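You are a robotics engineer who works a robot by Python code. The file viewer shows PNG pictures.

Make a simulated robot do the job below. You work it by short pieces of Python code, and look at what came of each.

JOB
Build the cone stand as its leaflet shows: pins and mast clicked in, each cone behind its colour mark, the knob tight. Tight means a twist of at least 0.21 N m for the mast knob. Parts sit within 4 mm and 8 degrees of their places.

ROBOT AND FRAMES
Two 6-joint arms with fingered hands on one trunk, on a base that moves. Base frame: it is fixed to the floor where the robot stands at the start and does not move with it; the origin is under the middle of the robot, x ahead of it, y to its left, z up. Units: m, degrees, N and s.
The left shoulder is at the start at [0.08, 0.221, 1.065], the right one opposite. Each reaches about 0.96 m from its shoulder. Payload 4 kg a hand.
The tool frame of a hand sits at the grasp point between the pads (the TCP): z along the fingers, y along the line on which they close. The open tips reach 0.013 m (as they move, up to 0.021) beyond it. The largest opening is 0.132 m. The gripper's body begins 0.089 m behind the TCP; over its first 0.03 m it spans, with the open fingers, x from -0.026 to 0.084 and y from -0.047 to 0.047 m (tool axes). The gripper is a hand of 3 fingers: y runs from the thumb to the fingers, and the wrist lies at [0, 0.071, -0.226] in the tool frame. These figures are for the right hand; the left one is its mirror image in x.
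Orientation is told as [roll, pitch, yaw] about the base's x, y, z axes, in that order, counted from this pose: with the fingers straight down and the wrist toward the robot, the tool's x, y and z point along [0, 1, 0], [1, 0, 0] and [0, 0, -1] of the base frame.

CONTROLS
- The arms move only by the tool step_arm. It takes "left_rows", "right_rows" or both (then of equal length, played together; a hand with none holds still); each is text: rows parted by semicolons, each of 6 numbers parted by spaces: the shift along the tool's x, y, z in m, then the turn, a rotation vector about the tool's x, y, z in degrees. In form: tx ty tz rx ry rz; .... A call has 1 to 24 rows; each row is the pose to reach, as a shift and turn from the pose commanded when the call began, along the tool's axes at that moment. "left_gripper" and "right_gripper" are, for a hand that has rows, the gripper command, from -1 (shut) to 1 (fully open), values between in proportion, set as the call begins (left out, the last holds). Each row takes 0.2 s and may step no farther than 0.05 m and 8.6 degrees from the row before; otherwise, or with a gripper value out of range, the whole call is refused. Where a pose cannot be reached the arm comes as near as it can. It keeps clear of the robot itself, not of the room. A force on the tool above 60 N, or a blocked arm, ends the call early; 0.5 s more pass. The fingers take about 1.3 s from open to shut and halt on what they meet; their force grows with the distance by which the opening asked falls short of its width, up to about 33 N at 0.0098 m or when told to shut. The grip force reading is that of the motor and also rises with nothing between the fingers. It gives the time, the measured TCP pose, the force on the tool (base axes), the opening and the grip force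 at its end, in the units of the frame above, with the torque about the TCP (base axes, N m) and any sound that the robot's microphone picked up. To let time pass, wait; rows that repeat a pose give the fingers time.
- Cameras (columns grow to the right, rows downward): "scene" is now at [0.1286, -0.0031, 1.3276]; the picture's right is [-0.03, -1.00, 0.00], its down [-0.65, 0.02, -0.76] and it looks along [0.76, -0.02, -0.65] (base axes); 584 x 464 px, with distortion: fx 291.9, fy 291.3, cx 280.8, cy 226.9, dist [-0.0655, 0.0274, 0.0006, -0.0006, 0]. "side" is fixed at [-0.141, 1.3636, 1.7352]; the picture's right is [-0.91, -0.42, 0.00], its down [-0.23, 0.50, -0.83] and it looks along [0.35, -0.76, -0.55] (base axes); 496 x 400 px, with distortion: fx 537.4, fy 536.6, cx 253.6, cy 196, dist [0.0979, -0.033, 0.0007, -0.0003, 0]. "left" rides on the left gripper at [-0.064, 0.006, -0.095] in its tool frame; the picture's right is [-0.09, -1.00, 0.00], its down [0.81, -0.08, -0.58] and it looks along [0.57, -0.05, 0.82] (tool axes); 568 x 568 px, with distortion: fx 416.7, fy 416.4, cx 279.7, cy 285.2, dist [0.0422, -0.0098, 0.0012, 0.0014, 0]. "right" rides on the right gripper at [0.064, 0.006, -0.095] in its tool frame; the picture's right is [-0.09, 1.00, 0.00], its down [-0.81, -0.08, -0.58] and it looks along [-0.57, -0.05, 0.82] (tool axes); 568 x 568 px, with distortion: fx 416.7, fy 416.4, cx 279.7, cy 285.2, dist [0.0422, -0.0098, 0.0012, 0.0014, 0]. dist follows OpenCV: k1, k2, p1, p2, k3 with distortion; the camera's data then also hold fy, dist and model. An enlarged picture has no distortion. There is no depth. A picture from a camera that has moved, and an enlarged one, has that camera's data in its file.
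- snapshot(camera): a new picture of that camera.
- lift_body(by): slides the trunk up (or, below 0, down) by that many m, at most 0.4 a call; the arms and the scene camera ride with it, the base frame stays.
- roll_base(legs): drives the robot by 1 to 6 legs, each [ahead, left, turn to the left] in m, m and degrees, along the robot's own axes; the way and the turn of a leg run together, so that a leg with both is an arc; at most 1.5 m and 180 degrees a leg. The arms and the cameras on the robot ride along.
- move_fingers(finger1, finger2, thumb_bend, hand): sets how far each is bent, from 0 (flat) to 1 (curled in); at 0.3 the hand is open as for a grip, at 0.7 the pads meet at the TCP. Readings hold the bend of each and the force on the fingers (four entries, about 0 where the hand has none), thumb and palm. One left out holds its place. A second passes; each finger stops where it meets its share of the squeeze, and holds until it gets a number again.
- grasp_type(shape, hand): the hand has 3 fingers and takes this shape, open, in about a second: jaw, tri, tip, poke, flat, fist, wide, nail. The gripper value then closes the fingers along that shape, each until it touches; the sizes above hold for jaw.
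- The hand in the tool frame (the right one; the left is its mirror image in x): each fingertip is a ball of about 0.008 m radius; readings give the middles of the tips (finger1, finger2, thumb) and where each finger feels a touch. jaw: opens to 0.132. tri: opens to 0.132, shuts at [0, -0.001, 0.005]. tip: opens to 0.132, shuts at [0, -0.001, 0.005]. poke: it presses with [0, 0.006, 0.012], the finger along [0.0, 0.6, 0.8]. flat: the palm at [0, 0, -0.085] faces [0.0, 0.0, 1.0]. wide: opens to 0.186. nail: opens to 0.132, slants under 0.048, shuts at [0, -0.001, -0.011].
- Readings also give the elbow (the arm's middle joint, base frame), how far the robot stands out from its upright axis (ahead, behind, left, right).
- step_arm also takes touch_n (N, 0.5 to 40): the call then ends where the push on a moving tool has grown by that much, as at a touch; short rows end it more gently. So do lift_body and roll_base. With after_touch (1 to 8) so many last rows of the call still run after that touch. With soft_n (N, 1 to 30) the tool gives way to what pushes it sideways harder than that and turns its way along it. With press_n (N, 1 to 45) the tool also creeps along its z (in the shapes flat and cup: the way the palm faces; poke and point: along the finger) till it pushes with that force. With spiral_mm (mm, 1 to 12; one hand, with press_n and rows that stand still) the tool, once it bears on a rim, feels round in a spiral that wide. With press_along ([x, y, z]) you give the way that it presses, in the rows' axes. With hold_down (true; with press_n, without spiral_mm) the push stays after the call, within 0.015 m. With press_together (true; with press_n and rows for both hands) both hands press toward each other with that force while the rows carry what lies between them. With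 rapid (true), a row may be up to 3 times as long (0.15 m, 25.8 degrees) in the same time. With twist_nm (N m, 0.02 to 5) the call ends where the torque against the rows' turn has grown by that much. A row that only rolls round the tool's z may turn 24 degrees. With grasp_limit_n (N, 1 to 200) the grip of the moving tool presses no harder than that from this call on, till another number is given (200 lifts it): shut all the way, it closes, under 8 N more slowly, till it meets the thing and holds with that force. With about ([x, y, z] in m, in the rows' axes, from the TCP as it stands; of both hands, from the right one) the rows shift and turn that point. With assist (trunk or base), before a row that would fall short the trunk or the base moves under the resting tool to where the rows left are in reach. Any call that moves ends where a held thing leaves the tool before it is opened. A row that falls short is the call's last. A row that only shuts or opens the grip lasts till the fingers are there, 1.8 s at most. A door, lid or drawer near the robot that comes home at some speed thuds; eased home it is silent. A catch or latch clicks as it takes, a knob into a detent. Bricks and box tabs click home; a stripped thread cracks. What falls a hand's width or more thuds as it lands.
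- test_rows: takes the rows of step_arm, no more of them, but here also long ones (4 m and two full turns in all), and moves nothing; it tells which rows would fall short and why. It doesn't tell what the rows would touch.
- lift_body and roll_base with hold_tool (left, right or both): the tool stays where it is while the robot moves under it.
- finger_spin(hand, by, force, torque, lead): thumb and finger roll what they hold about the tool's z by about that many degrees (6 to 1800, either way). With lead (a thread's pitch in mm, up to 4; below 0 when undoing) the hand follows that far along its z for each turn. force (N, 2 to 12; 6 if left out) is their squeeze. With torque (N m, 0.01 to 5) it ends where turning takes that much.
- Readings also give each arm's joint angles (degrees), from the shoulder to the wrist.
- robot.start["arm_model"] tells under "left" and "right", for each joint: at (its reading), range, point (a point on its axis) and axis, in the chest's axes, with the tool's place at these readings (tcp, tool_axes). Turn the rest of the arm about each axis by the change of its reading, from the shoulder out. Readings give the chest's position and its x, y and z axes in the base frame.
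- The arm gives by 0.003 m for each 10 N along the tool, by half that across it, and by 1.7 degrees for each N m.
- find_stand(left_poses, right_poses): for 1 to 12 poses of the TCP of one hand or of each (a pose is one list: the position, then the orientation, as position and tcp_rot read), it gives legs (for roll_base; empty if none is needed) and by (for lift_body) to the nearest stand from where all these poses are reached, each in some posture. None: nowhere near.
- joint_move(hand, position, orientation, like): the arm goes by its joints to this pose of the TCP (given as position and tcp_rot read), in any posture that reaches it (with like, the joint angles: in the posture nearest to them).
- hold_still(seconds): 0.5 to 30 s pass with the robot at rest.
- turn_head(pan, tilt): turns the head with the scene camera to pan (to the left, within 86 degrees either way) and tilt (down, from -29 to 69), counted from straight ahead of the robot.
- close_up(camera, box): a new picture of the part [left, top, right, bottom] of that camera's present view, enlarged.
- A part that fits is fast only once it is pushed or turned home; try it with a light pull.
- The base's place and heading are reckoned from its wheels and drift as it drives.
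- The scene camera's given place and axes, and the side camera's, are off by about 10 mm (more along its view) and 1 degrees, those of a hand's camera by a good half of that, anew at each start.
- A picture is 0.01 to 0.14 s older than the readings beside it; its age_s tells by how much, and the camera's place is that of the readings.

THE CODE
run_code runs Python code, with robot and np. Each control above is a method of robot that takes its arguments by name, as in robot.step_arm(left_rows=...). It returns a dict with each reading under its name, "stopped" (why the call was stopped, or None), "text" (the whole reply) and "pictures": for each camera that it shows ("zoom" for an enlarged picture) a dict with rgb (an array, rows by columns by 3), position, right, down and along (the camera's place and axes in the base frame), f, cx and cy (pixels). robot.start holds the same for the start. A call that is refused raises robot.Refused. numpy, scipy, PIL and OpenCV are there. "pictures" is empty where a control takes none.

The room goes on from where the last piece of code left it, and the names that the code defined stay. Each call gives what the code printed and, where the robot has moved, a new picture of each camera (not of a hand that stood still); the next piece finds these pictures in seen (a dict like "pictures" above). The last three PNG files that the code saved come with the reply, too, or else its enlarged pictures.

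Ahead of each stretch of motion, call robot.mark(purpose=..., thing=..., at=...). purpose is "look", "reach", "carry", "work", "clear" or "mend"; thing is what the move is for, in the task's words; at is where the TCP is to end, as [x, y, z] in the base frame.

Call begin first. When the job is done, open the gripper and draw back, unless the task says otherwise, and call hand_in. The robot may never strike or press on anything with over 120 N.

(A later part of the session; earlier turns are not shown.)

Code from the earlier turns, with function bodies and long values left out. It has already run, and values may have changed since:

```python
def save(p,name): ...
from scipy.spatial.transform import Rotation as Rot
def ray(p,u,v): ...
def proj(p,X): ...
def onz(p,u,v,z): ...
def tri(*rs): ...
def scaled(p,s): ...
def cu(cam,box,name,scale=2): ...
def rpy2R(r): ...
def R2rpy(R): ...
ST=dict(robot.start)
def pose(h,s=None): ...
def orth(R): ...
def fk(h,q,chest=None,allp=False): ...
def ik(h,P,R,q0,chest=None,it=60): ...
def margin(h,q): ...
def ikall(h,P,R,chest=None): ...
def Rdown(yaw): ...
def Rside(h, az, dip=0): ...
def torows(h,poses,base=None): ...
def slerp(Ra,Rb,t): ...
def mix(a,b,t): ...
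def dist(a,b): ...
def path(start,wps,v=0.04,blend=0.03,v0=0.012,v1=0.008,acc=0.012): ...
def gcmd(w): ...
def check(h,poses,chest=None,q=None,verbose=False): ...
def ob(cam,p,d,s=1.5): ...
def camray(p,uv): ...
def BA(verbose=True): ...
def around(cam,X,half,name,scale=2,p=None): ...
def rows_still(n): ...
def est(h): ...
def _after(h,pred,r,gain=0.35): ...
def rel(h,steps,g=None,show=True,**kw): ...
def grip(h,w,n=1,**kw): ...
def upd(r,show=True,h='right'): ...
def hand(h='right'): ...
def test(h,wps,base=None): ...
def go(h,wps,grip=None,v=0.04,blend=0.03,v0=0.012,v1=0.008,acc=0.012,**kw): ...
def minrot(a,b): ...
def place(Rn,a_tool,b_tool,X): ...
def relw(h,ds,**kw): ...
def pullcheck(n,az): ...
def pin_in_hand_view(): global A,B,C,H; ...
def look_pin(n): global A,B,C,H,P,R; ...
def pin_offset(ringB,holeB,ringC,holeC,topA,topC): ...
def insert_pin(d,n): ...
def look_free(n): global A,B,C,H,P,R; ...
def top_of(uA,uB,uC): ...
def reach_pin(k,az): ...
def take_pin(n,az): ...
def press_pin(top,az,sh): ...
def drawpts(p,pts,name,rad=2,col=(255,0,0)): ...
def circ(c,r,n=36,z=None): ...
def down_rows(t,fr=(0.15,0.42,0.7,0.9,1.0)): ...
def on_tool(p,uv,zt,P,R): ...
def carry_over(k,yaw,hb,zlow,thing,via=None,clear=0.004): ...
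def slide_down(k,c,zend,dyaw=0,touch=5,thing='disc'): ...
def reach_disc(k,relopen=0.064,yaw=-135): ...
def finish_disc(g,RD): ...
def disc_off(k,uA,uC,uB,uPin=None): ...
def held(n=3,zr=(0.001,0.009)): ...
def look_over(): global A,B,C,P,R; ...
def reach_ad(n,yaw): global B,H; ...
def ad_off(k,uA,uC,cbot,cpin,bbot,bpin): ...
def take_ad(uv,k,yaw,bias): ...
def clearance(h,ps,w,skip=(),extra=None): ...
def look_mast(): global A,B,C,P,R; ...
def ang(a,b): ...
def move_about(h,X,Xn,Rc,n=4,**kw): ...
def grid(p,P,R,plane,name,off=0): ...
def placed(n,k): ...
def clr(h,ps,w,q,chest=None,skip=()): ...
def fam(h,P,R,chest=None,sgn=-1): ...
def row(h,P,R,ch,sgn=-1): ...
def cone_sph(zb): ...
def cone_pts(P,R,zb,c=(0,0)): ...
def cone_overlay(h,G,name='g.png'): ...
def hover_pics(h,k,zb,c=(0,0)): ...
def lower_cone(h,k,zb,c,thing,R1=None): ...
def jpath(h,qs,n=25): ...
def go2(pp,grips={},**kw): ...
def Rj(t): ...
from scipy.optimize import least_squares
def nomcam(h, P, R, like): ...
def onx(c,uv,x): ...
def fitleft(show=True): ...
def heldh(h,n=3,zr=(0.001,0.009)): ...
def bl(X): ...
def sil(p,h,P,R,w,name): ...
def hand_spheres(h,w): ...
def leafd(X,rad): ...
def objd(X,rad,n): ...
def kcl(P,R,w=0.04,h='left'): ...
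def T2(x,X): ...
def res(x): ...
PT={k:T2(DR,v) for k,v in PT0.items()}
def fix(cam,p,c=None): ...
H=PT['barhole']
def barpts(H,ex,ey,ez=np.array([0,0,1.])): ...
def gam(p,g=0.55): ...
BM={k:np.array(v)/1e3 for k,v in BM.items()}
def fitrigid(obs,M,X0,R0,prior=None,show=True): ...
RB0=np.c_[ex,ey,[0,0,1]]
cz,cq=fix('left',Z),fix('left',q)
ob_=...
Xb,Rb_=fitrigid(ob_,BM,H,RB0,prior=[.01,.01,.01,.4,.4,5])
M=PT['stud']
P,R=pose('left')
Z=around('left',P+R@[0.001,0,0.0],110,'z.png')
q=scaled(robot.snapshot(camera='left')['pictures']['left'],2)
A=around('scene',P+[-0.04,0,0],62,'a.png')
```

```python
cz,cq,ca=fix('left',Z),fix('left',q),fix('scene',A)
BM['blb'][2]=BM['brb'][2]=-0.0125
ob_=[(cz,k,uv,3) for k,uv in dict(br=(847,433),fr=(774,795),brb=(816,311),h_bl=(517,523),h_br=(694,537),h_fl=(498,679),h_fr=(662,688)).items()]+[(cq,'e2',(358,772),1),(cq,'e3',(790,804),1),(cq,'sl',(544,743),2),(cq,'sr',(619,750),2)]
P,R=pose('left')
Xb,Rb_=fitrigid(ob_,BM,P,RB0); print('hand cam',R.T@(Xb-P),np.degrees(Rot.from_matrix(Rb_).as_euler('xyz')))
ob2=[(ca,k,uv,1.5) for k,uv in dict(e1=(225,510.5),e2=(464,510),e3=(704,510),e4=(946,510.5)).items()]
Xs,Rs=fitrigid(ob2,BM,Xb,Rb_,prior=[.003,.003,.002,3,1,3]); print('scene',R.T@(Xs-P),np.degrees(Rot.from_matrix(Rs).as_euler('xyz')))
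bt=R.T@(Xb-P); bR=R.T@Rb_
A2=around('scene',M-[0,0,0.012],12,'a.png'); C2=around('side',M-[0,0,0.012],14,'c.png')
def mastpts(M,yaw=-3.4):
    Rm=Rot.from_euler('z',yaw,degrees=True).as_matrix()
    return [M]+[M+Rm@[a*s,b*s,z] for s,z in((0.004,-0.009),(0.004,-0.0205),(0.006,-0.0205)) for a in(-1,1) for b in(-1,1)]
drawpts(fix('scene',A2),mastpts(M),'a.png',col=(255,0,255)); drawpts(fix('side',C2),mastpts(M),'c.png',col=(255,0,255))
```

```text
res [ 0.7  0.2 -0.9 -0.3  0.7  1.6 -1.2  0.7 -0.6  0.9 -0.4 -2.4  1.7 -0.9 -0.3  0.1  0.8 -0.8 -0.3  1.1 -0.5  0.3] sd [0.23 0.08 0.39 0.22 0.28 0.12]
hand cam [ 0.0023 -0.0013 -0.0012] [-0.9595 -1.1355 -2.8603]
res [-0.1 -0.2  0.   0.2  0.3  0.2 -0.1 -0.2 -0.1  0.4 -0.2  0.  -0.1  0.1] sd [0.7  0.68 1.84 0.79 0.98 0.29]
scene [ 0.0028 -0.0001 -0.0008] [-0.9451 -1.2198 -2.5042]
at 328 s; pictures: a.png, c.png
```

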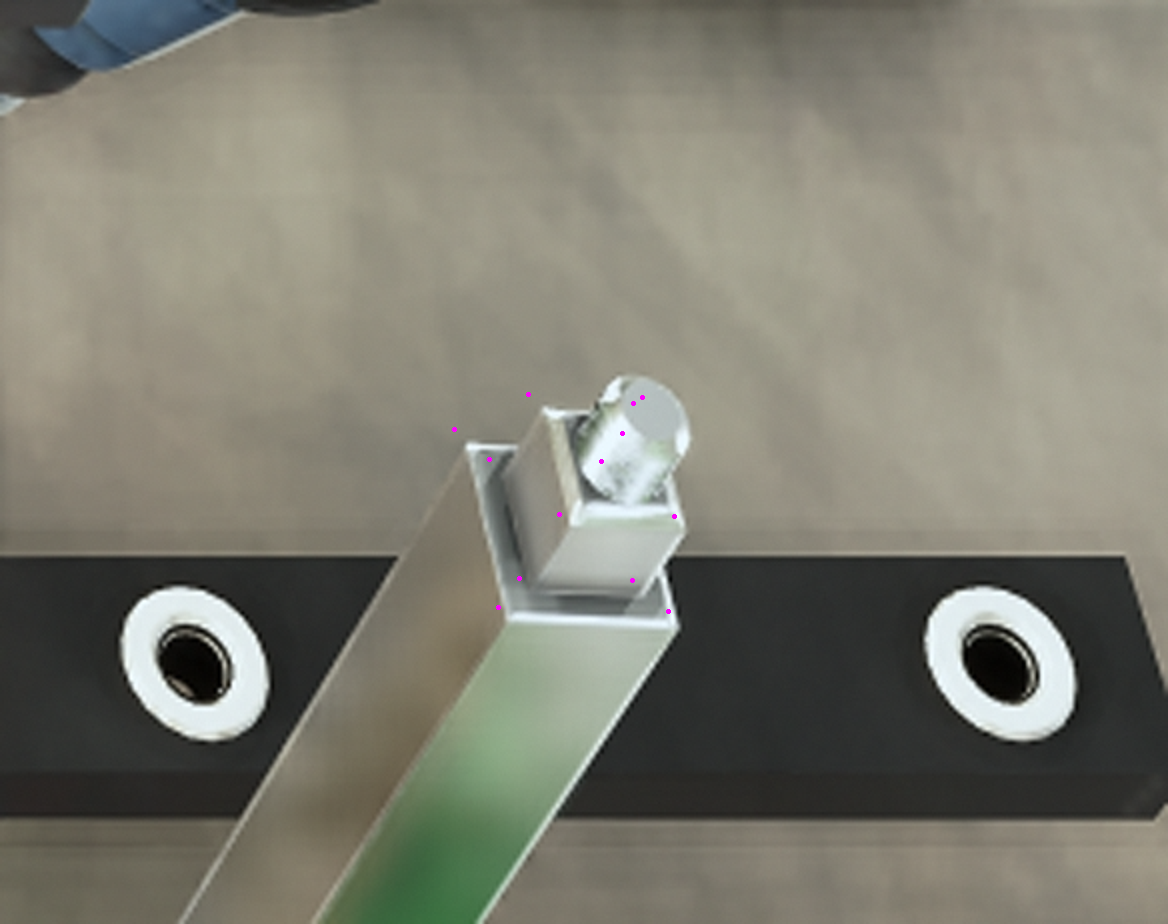

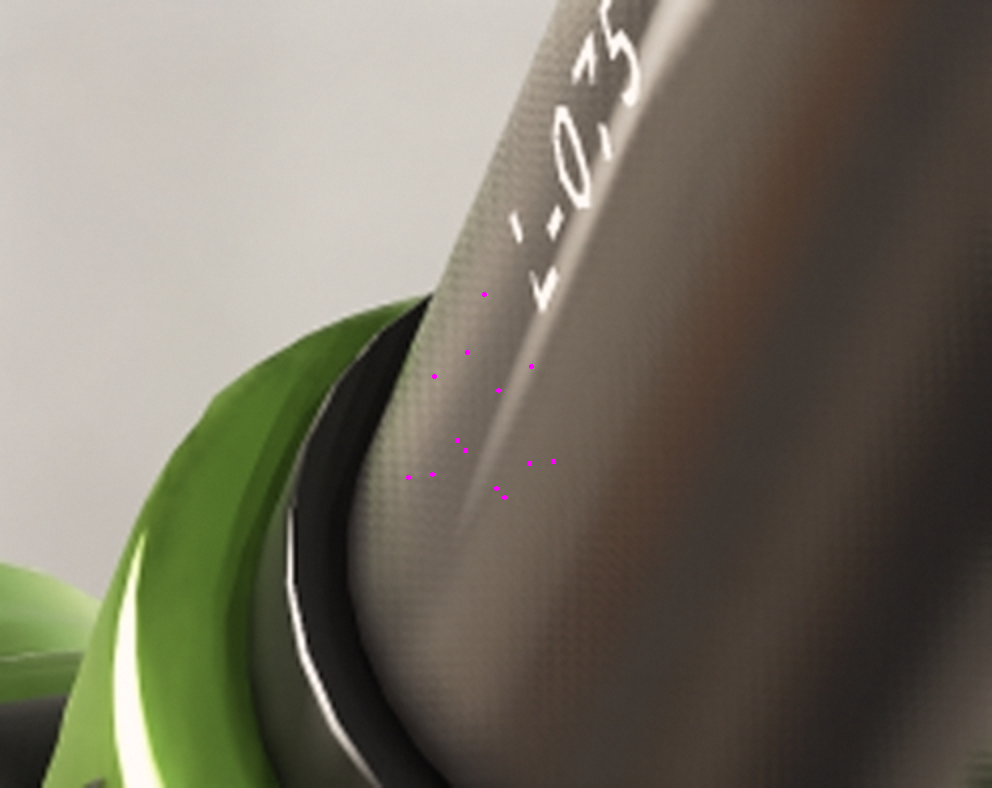

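```python
RB=Rot.from_euler('z',-3.6,degrees=True).as_matrix()
Rt=RB@bR.T; Pt=M+[-0.0005,-0.0005,0.005+0.0125]-Rt@bt; print(Pt,R2rpy(Rt))
P,R=est('left')
wps=[(np.array([P[0]-0.012,Pt[1],Pt[2]+0.012]),Rt),(Pt+[0,0,0.012],Rt),(Pt,Rt)]
kw=dict(v=0.04,blend=[0.03,0.012],v0=0.008,acc=0.008,v1=0.004)
ps=path(est('left'),wps,**kw)
ext=np.array([np.r_[bt+bR@[-0.052,y,-0.007],0.011] for y in np.linspace(-0.115,0.115,24)]+[np.r_[bt+bR@[x_,0,-0.006],0.0065] for x_ in np.linspace(-0.045,0.01,8)])
c=clearance('left',ps,0.02,extra=ext); t=test('left',ps); print(len(ps),c,check('left',ps),t)
assert 'every row' in t and min(v[0] for v in c.values())>0.003
robot.mark(purpose='carry',thing='guide bar',at=(Pt-[0,0,0.0255]).tolist())
r=go('left',wps,**kw); hand('left')
P,R=pose('left')
Z=around('left',P+R@[0.001,0,0.012],125,'z.png'); drawpts(gam(fix('left',Z),0.7),mastpts(M)+[P+R@(bt+bR@v) for v in BM.values()],'z.png',col=(255,0,255))
q=scaled(robot.snapshot(camera='left')['pictures']['left'],2)
A=around('scene',M,22,'a.png'); drawpts(gam(fix('scene',A),0.7),mastpts(M)+[P+R@(bt+bR@v) for v in BM.values()],'a.png',col=(255,0,255))
C=around('side',M,20,'c.png'); drawpts(gam(fix('side',C),0.7),mastpts(M)+[P+R@(bt+bR@v) for v in BM.values()],'c.png',col=(255,0,255))
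```

```text
[ 0.5506 -0.246   1.0498] [ 0.9446 -1.1488 85.8563]
13 {'mast': (0.0045, 12, 80)} {'n': 13, 'margin': 15, 'err': np.float64(0.0), 'jump': 6, 'q': array([-54.,  28.,   0., 103.,  25., -99., 151.])} every row is in reach
t 331.4 stop: None | P [0.5516, -0.245, 1.0509] [0.8, -1.0, 86.1] F [-0.4, -0.2, 0.4]  T [0.0, -0.04, -0.02] open 0.0191 gf 11.7
{'finger forces': [5.5, 5.1, 0.0, 0.1, 10.7, 0.0], 'fingertips': [[-0.0118, 0.0153, 0.0055], [0.012, 0.0168, 0.0051], [0.0001, -0.0181, 0.0048]], 'touch': [[-0.0096, 0.0101, 0.0055], [0.011, 0.0096, 0.0051], [0.0002, -0.0118, 0.0034]], 'joint angles': [-53.9, 28.0, 0.0, 103.4, 24.7, -98.7, 151.3]} chest [0.1881, -0.0026, 1.3928]
at 331 s; pictures: scene, left, side, z.png, a.png, c.png
```

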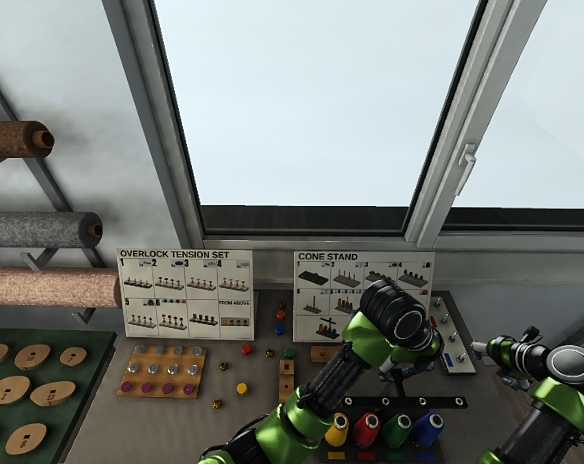

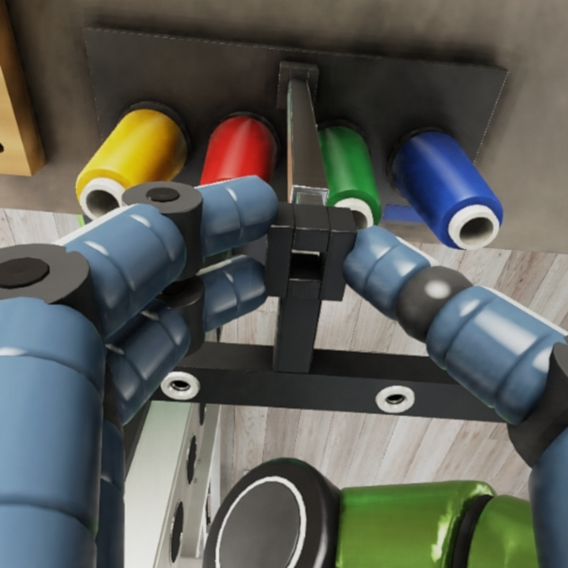

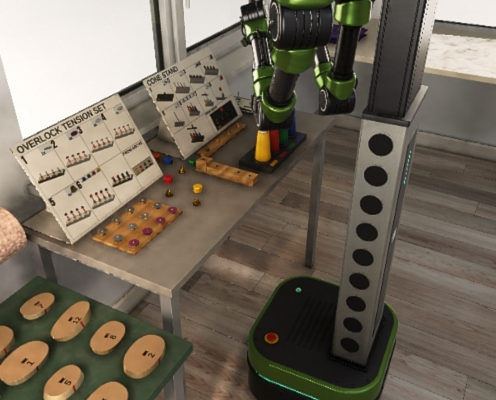

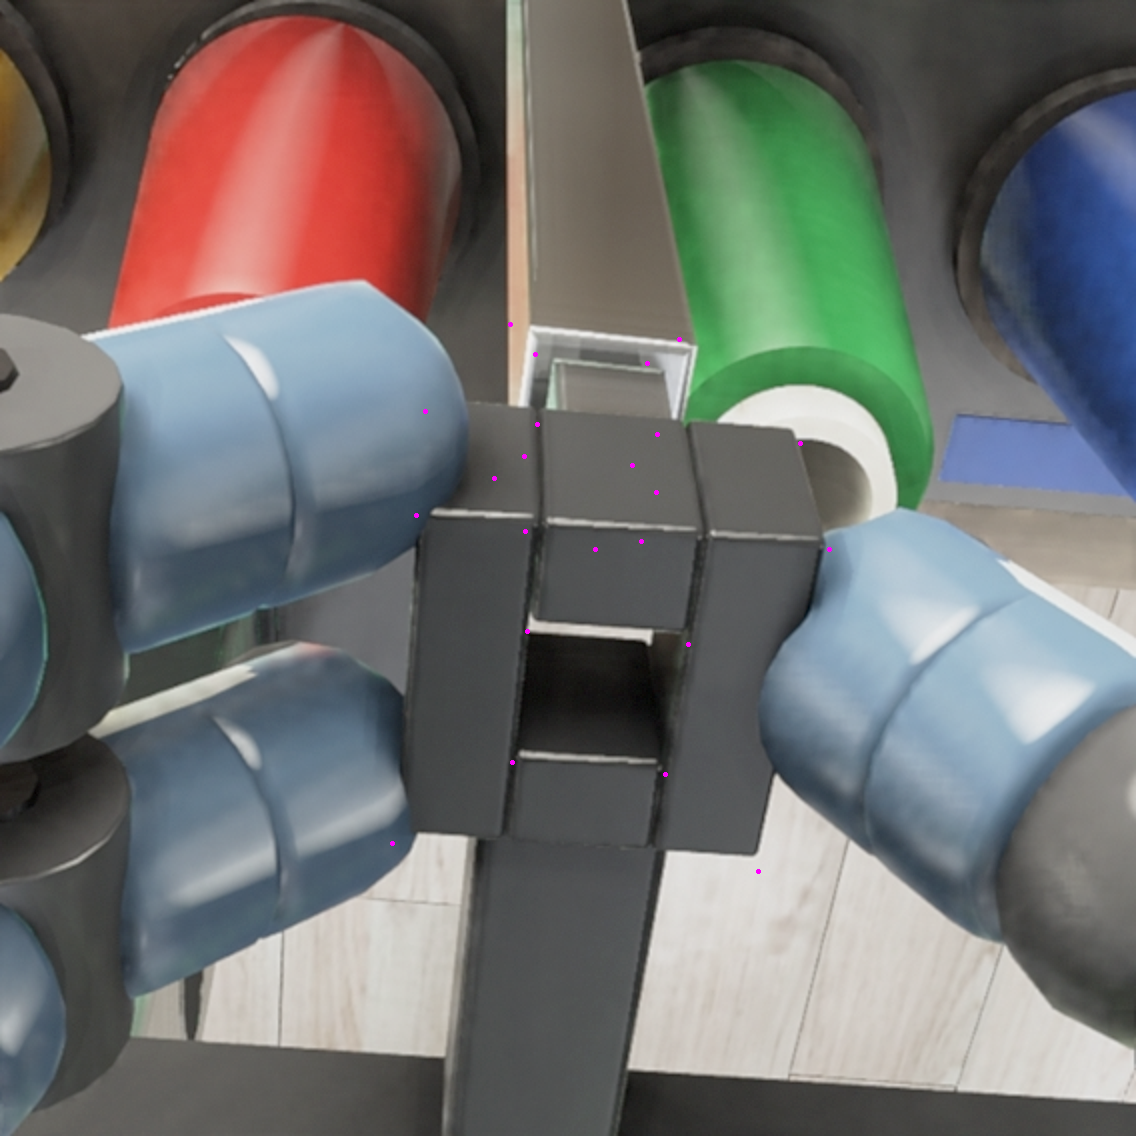

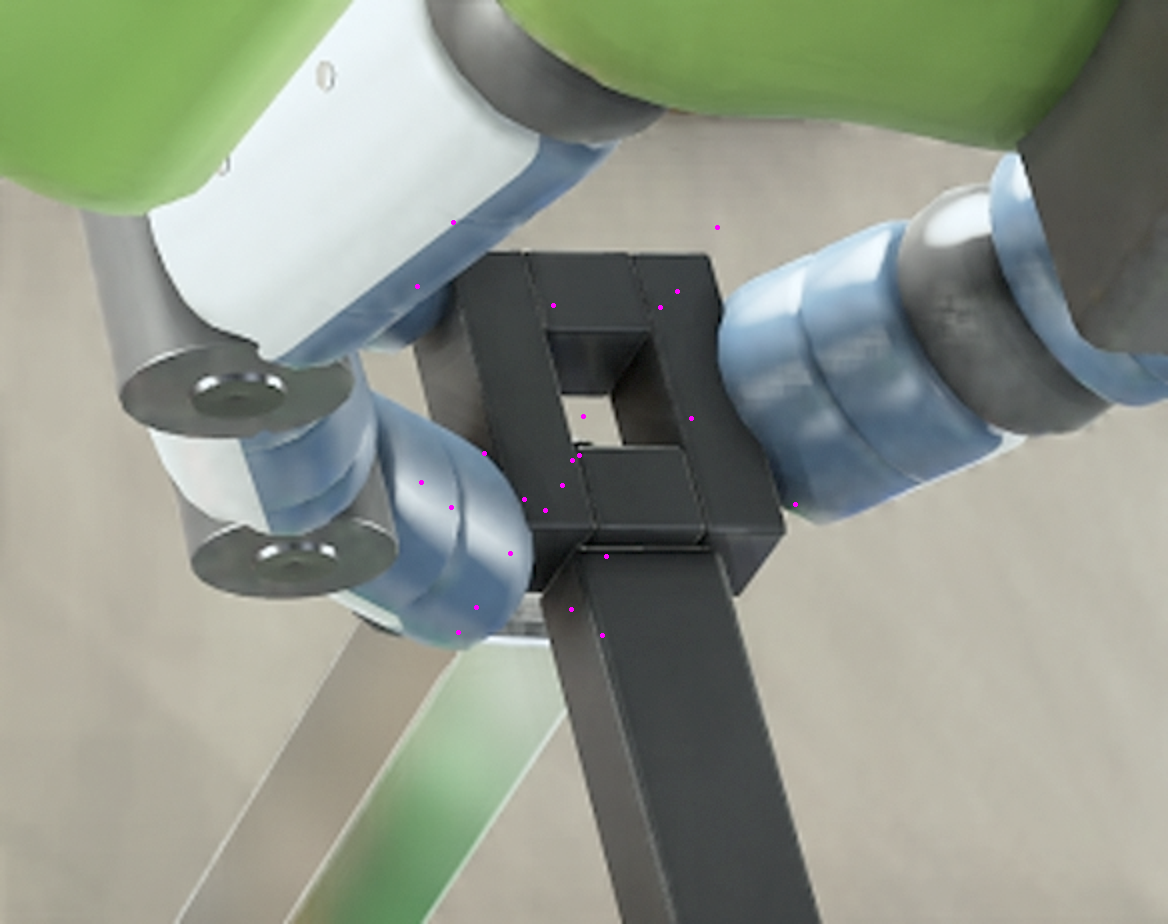

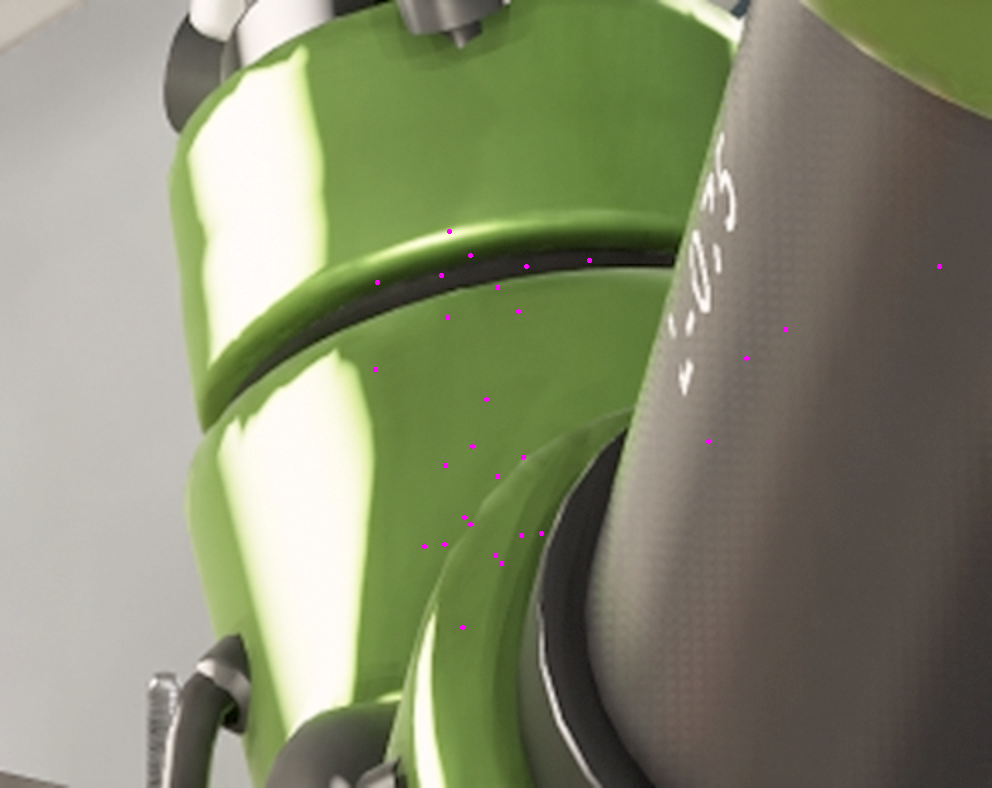

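```python
def blob(p,uv,rad=22,thr=170):
    g=p['rgb'].astype(float).mean(2); u,v=map(int,uv); w=g[v-rad:v+rad+1,u-2*rad:u+2*rad+1]; m=w>thr*w.max()/255
    from scipy import ndimage as ni
    m=ni.binary_fill_holes(m); l,n=ni.label(m); m=l==l[rad,2*rad]; yy,xx=np.nonzero(m); return (xx.mean()+u-2*rad,yy.mean()+v-rad)
e2,e3=blob(q,(360,770),34),blob(q,(790,798),34); print(e2,e3)
cz,cq,ca=fix('left',Z),fix('left',q),fix('scene',A)
ob_=[(cz,k,uv,3) for k,uv in dict(br=(822,538),fr=(757,856),brb=(796,429),h_bl=(531,619),h_br=(688,630),h_fl=(515,751),h_fr=(663,761)).items()]+[(cq,'e2',e2,1),(cq,'e3',e3,1)]
Xb,Rb_=fitrigid(ob_,BM,P,RB0); print('hand cam',Xb,R.T@(Xb-P),np.degrees(Rot.from_matrix(Rb_).as_euler('xyz')))
A3=around('scene',Xb+[-0.052,-0.03,0],75,'a.png')
def lined(c,X0,X1,uv):
    a,b=proj(c,np.array([X0,X1])); d=(b-a)/np.linalg.norm(b-a); return d[0]*(uv[1]-a[1])-d[1]*(uv[0]-a[0])
def relfit(Xb,Rb_,sc_bar,hand_m,sc_lines,ca,cz):
    def res(x):
        c=dict(ca); c['position']=ca['position']+x[:3]
        o=[(proj(c,Xb+Rb_@BM[k])[0]-uv)/2 for k,uv in sc_bar.items()]
        Rm=Rot.from_euler('z',-3.6+x[6],degrees=True).as_matrix(); Sh=M+[0,0,-0.0205]+x[3:6]
        o+=[(proj(cz,Sh+Rm@(np.array(k)/1e3))[0]-uv)/2 for k,uv in hand_m]
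        o.append([lined(c,Sh+Rm@(np.array(a)/1e3),Sh+Rm@(np.array(b)/1e3),uv)/2 for a,b,uv in sc_lines])
        o.append(x/[.003,.003,.003,.005,.005,.003,1.5]); return np.concatenate(o)
    s=least_squares(res,np.zeros(7),x_scale=[.001]*6+[.3]); print(np.round(s.fun,1),np.round(s.x,4),'sd',np.round(np.sqrt(np.diag(np.linalg.inv(s.jac.T@s.jac)))*1e3,2))
    return M+[0,0,-0.0205]+s.x[3:6],-3.6+s.x[6]
Sh,ym=relfit(Xb,Rb_,dict(br=(710,256),fr=(785,530),h_bl=(546,330),h_br=(650,332),h_fr=(685,448),h_fl=(578,447)),
   [((6,6,0),(531,326)),((6,-6,0),(697,345)),((4,4,0),(553,360)),((4,-4,0),(662,371))],
   [((-6,6,0),(-6,-6,0),(510,643)),((-6,6,0),(-6,6,-50),(455,658)),((-6,-6,0),(-6,-6,-50),(567,708)),((6,6,0),(6,6,-50),(362,622))],ca,cz)
hb=Xb+Rb_@[0,0,-0.0125]; print('shoulder',Sh,ym,'hole bottom',hb,'diff',Sh-hb)
```

```text
(np.float64(359.3580325774513), np.float64(770.8026189715746)) (np.float64(790.437168693483), np.float64(797.858122856252))
res [ 1.1  0.1 -0.4 -0.8 -0.1  1.  -0.6  0.4 -0.4  0.7 -0.3 -0.9  0.4 -0.6 -0.3  0.1  0.5 -0.1] sd [0.25 0.08 0.41 0.22 0.3  0.12]
hand cam [ 0.5488 -0.2463  1.05  ] [ 0.0027 -0.0015  0.0009] [ 0.5026 -0.852  -3.336 ]
[-0.5 -0.4  0.7  1.   0.5  0.9  1.5  1.2 -0.9 -1.1 -1.  -1.9 -1.3  0.7  0.3  1.  -0.1 -1.3  1.3 -0.4 -0.2  0.5  1.8 -2.6 -0.2  0.2  1.2 -0.  -0.2  0.1 -1. ] [-0.0005  0.0007  0.0035 -0.0002 -0.0011  0.0002 -1.5344] sd [  0.79   0.82   2.07   0.09   0.07   0.23 563.64]
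shoulder [ 0.5484 -0.2477  1.0132] -5.134407568209386 hole bottom [ 0.5489 -0.2462  1.0375] diff [-0.0005 -0.0016 -0.0244]
at 331 s; pictures: a.png
```

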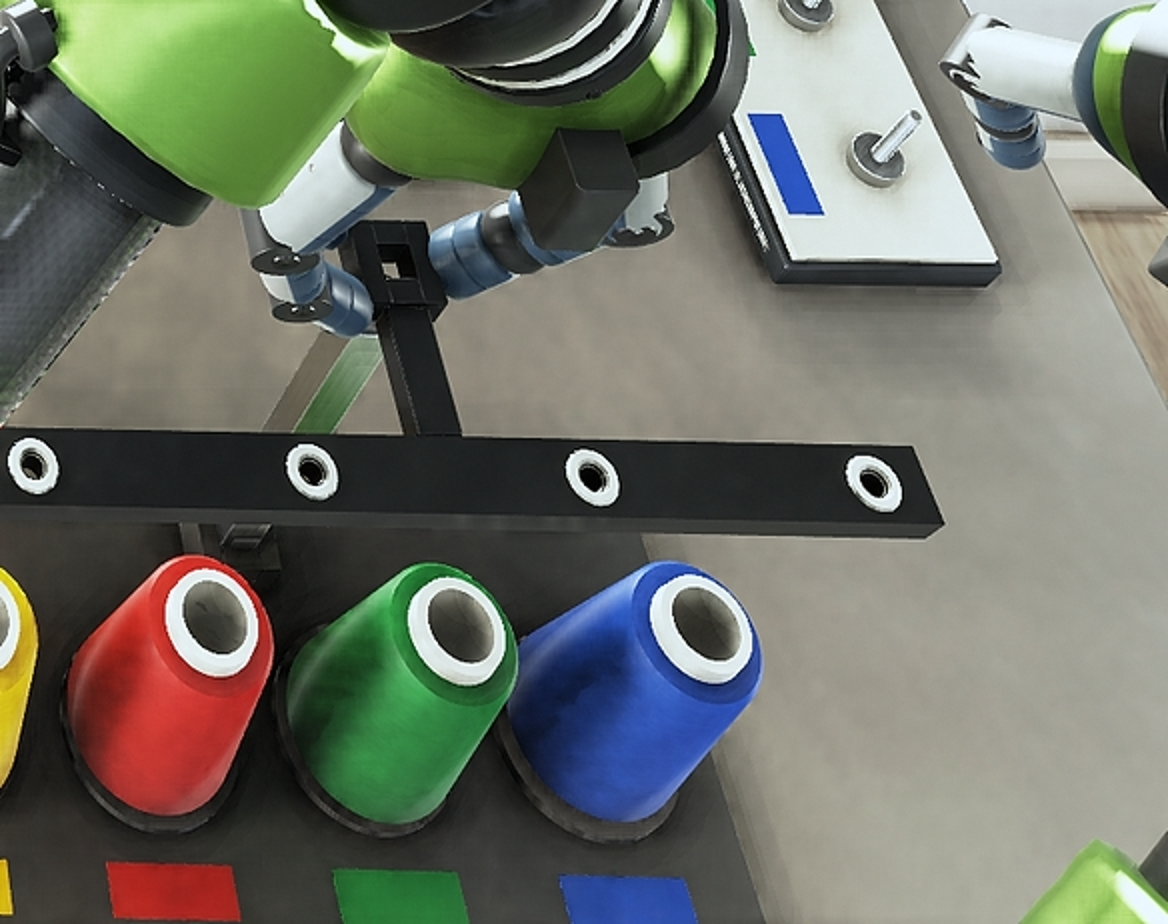

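```python
Rc_=Rot.from_euler('z',-4.4,degrees=True).as_matrix()@Rb_.T
Pm,Rm=pose('left'); Pe,Re=est('left')
Xn=np.r_[Sh[:2],hb[2]-0.002]; Pn=Xn+Rc_@(Pm-hb); p1=Pe+Pn-Pm; R1=Rc_@Re
ps=[mix((Pe,Re),(p1,R1),0.6),(p1,R1),(p1-[0,0,0.002],R1),(p1-[0,0,0.005],R1),(p1-[0,0,0.008],R1),(p1-[0,0,0.009],R1)]
r=upd(robot.step_arm(left_rows=torows('left',ps,(Pe,Re)),touch_n=3),True,'left'); _after('left',ps[-1],r); hand('left')
P,R=pose('left'); bt=Rm.T@(Xb-Pm); bR=Rm.T@Rb_; Mn=Sh+[0,0,0.0205]
Z=around('left',P+R@[0.001,0,0.012],125,'z.png'); drawpts(gam(fix('left',Z),0.7),mastpts(Mn,-4.4)+[P+R@(bt+bR@v) for v in BM.values()],'z.png',col=(255,0,255))
q=scaled(robot.snapshot(camera='left')['pictures']['left'],2)
A=around('scene',M,22,'a.png'); save(gam(A,0.7),'a.png')
```

```text
t 333.0 stop: None | P [0.5502, -0.2468, 1.0397] [1.9, -0.4, 85.0] F [-0.8, 0.6, -0.3]  T [0.01, 0.0, -0.02] open 0.0185 gf 12.2
{'finger forces': [5.5, 5.0, 0.0, 0.0, 10.8, 0.0], 'fingertips': [[-0.0118, 0.0153, 0.0038], [0.012, 0.0168, 0.0051], [0.0001, -0.0181, 0.0048]], 'touch': [[-0.0102, 0.01, 0.0044], [0.0117, 0.0104, 0.0042], [-0.0001, -0.0116, 0.0036]], 'joint angles': [-53.4, 27.4, 0.0, 102.1, 26.4, -97.6, 150.1]} chest [0.1882, -0.0026, 1.3928]
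at 333 s; pictures: scene, left, side, z.png, a.png
```

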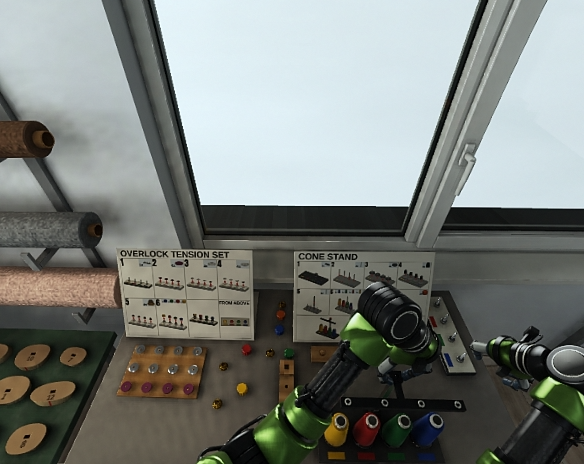

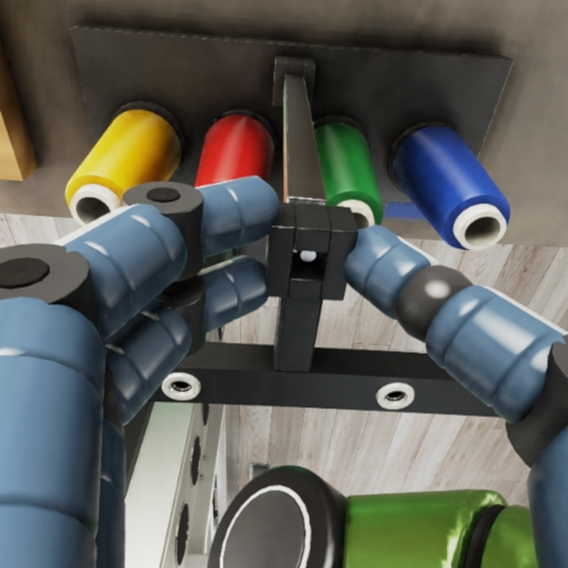

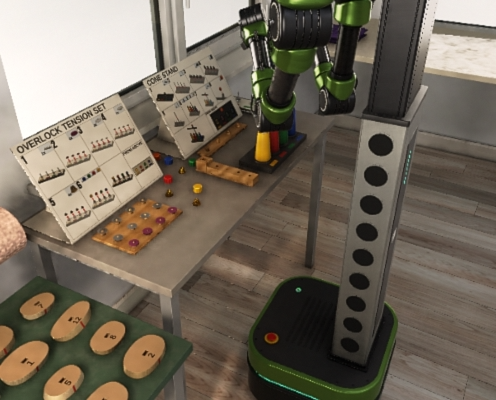

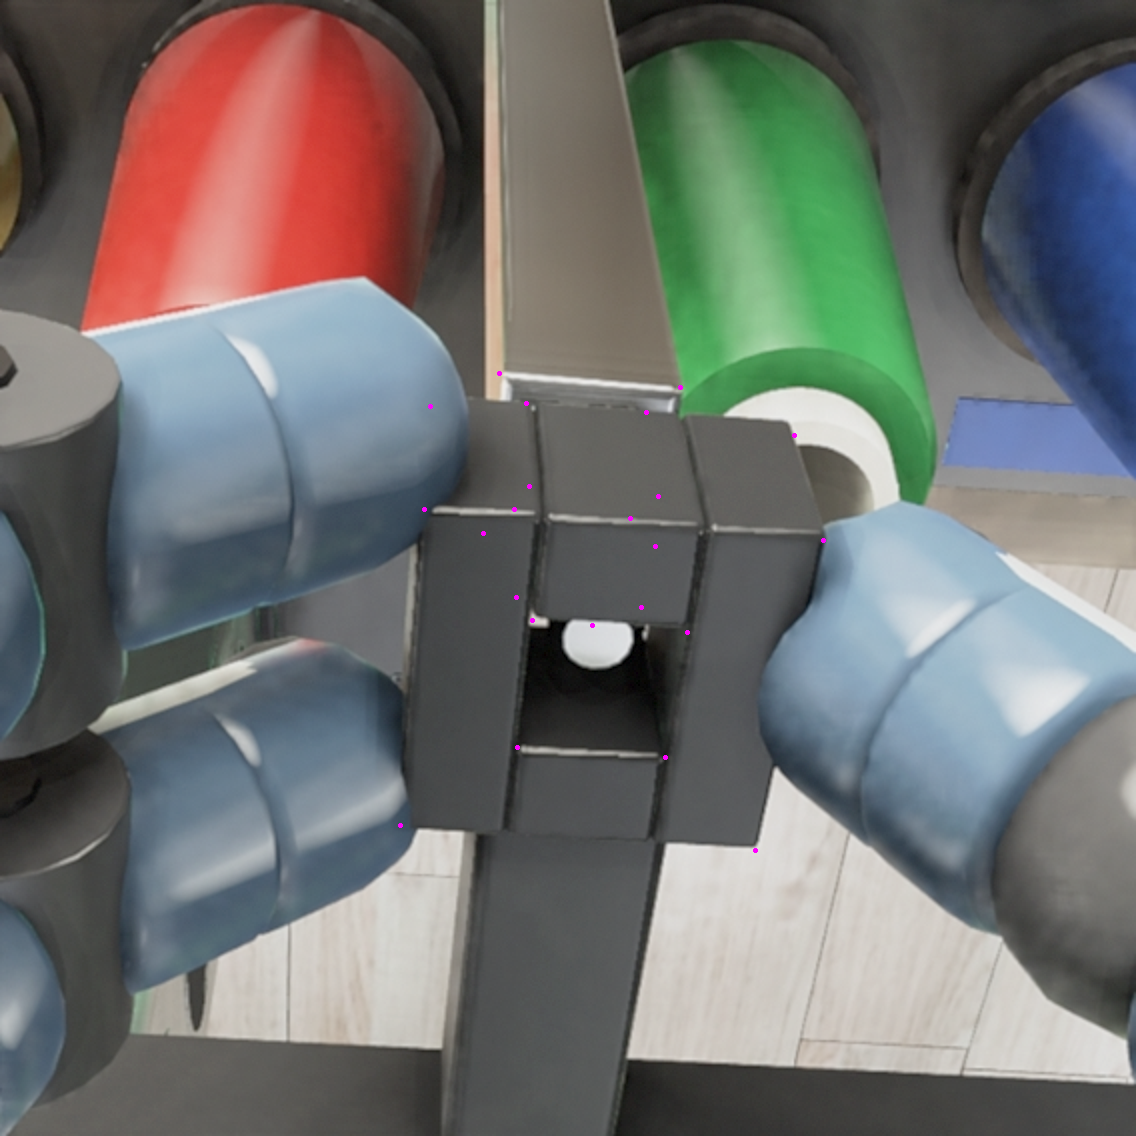

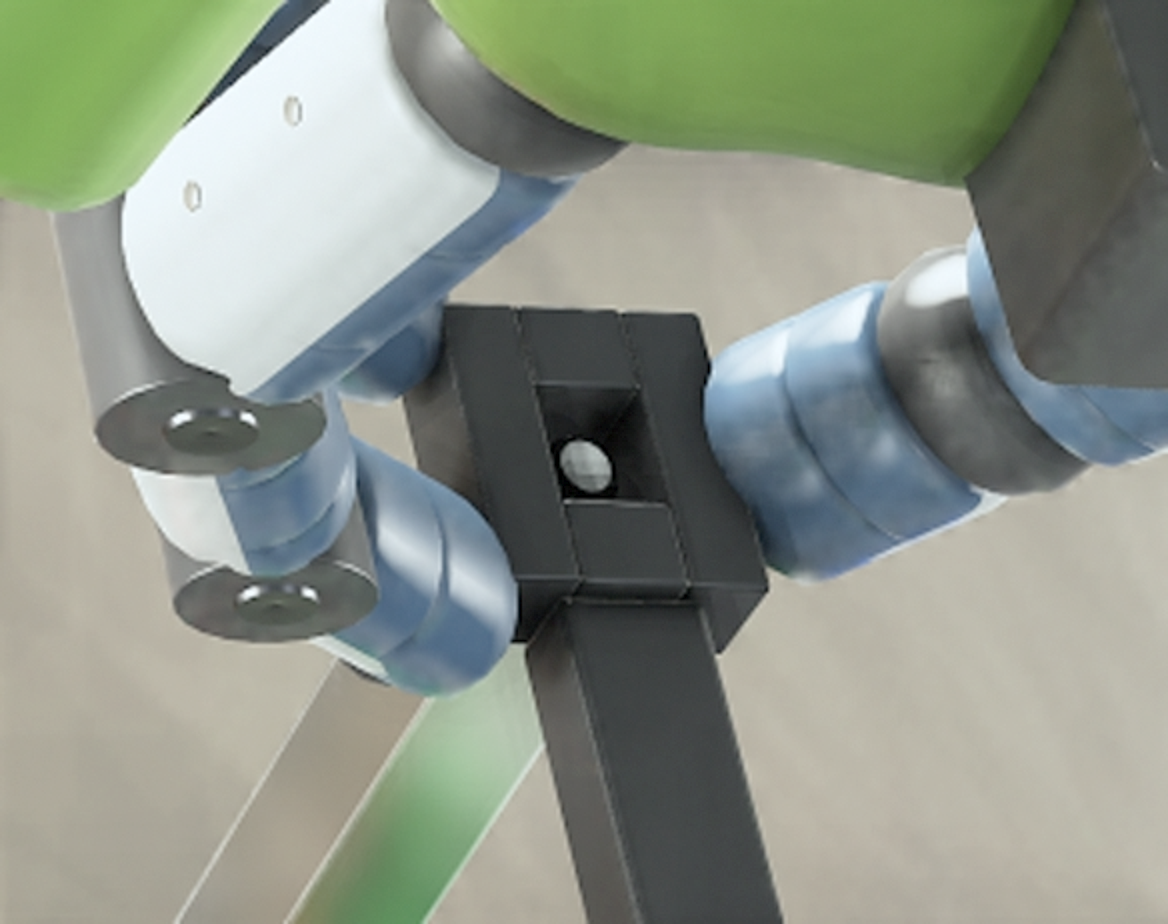

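```python
e2,e3=blob(q,(362,773),34),blob(q,(790,792),34)
cz,cq,ca=fix('left',Z),fix('left',q),fix('scene',A)
ob_=[(cz,k,uv,3) for k,uv in dict(br=(823,532),fr=(756,847),brb=(792,421),h_bl=(533,613),h_br=(689,623),h_fl=(517,747),h_fr=(663,755)).items()]+[(cq,'e2',e2,1),(cq,'e3',e3,1)]
Xb,Rb_=fitrigid(ob_,BM,P,RB0); print('hand cam',Xb,R.T@(Xb-P),np.degrees(Rot.from_matrix(Rb_).as_euler('xyz')))
scb=dict(bl=(445,305),br=(697,316),fr=(767,585),h_bl=(535,384),h_br=(638,387),h_fr=(671,505),h_fl=(566,502))
s=least_squares(lambda x:np.r_[np.concatenate([(proj(dict(ca,position=ca['position']+x),Xb+Rb_@BM[k])[0]-uv)/2 for k,uv in scb.items()]),x/0.003],np.zeros(3),x_scale=.001)
ca2=dict(ca,position=ca['position']+s.x); St,e=tri(ray(cz,598,641),ray(ca2,586,466)); print(St,e,'stud in bar frame',Rb_.T@(St-Xb))
off=St-(Xb+Rb_@[0,0,-0.0125]); print(off)
```

```text
res [ 1.  -0.2 -0.  -0.8 -0.2  1.  -0.7  1.  -0.4  0.9 -0.5 -1.2  0.7 -0.9 -0.3  0.   0.3  0. ] sd [0.26 0.08 0.41 0.22 0.3  0.13]
hand cam [ 0.5483 -0.2479  1.0399] [ 0.0018 -0.0012 -0.0001] [ 1.2299 -0.252  -4.4501]
[ 0.5484 -0.2479  1.0352] [0.1, 0.1] stud in bar frame [ 0.     -0.0001 -0.0047]
[-0.     -0.0002  0.0078]
at 333 s; pictures: none, as the robot has not moved
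```

```python
Rc_=Rot.from_euler('z',-4.4,degrees=True).as_matrix()@Rb_.T
Pm,Rm=pose('left'); Pe,Re=est('left'); hb=Xb+Rb_@[0,0,-0.0125]
Xn=np.r_[St[:2],hb[2]-0.001]; Pn=Xn+Rc_@(Pm-hb); p1=Pe+Pn-Pm; R1=Rc_@Re
ps=[(p1,R1)]+[(p1-[0,0,d],R1) for d in(0.0015,0.003,0.005,0.008,0.011,0.013,0.015,0.017)]
r=upd(robot.step_arm(left_rows=torows('left',ps,(Pe,Re)),touch_n=5),True,'left'); _after('left',ps[-1],r); hand('left')
P,R=pose('left'); print('went down',Pm[2]-P[2])
Z=around('left',P+R@[0.001,0,0.012],125,'z.png'); save(gam(Z,0.7),'z.png')
q=scaled(robot.snapshot(camera='left')['pictures']['left'],2)
A=around('scene',M,22,'a.png'); save(gam(A,0.7),'a.png')
```

```text
t 335.5 stop: stopped in row 9 (left hand): the force on the tool changed by as much as was asked; the commanded pose now lies on the row's line, as far along as the tool got | P [0.5506, -0.2467, 1.0265] [2.3, 0.8, 85.0] F [0.4, 0.7, 1.6]  T [0.0, -0.03, 0.01] open 0.0181 gf 12.2
    {'stopped in row 9 (left hand)': "the force on the tool changed by as much as was asked; the commanded pose now lies on the row's line, as far along as the tool got"}
{'finger forces': [5.0, 6.0, 0.0, 0.1, 10.9, 0.1], 'fingertips': [[-0.0115, 0.0158, 0.0047], [0.012, 0.0154, 0.0048], [0.0001, -0.0181, 0.0048]], 'touch': [[-0.0096, 0.0096, 0.0041], [0.0112, 0.0099, 0.005], [0.0, -0.0125, 0.0045]], 'joint angles': [-52.8, 25.9, 0.0, 101.7, 27.5, -95.3, 149.2]} chest [0.1882, -0.0027, 1.3928]
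went down 0.0132000000000001
at 336 s; pictures: scene, left, side, z.png, a.png
```

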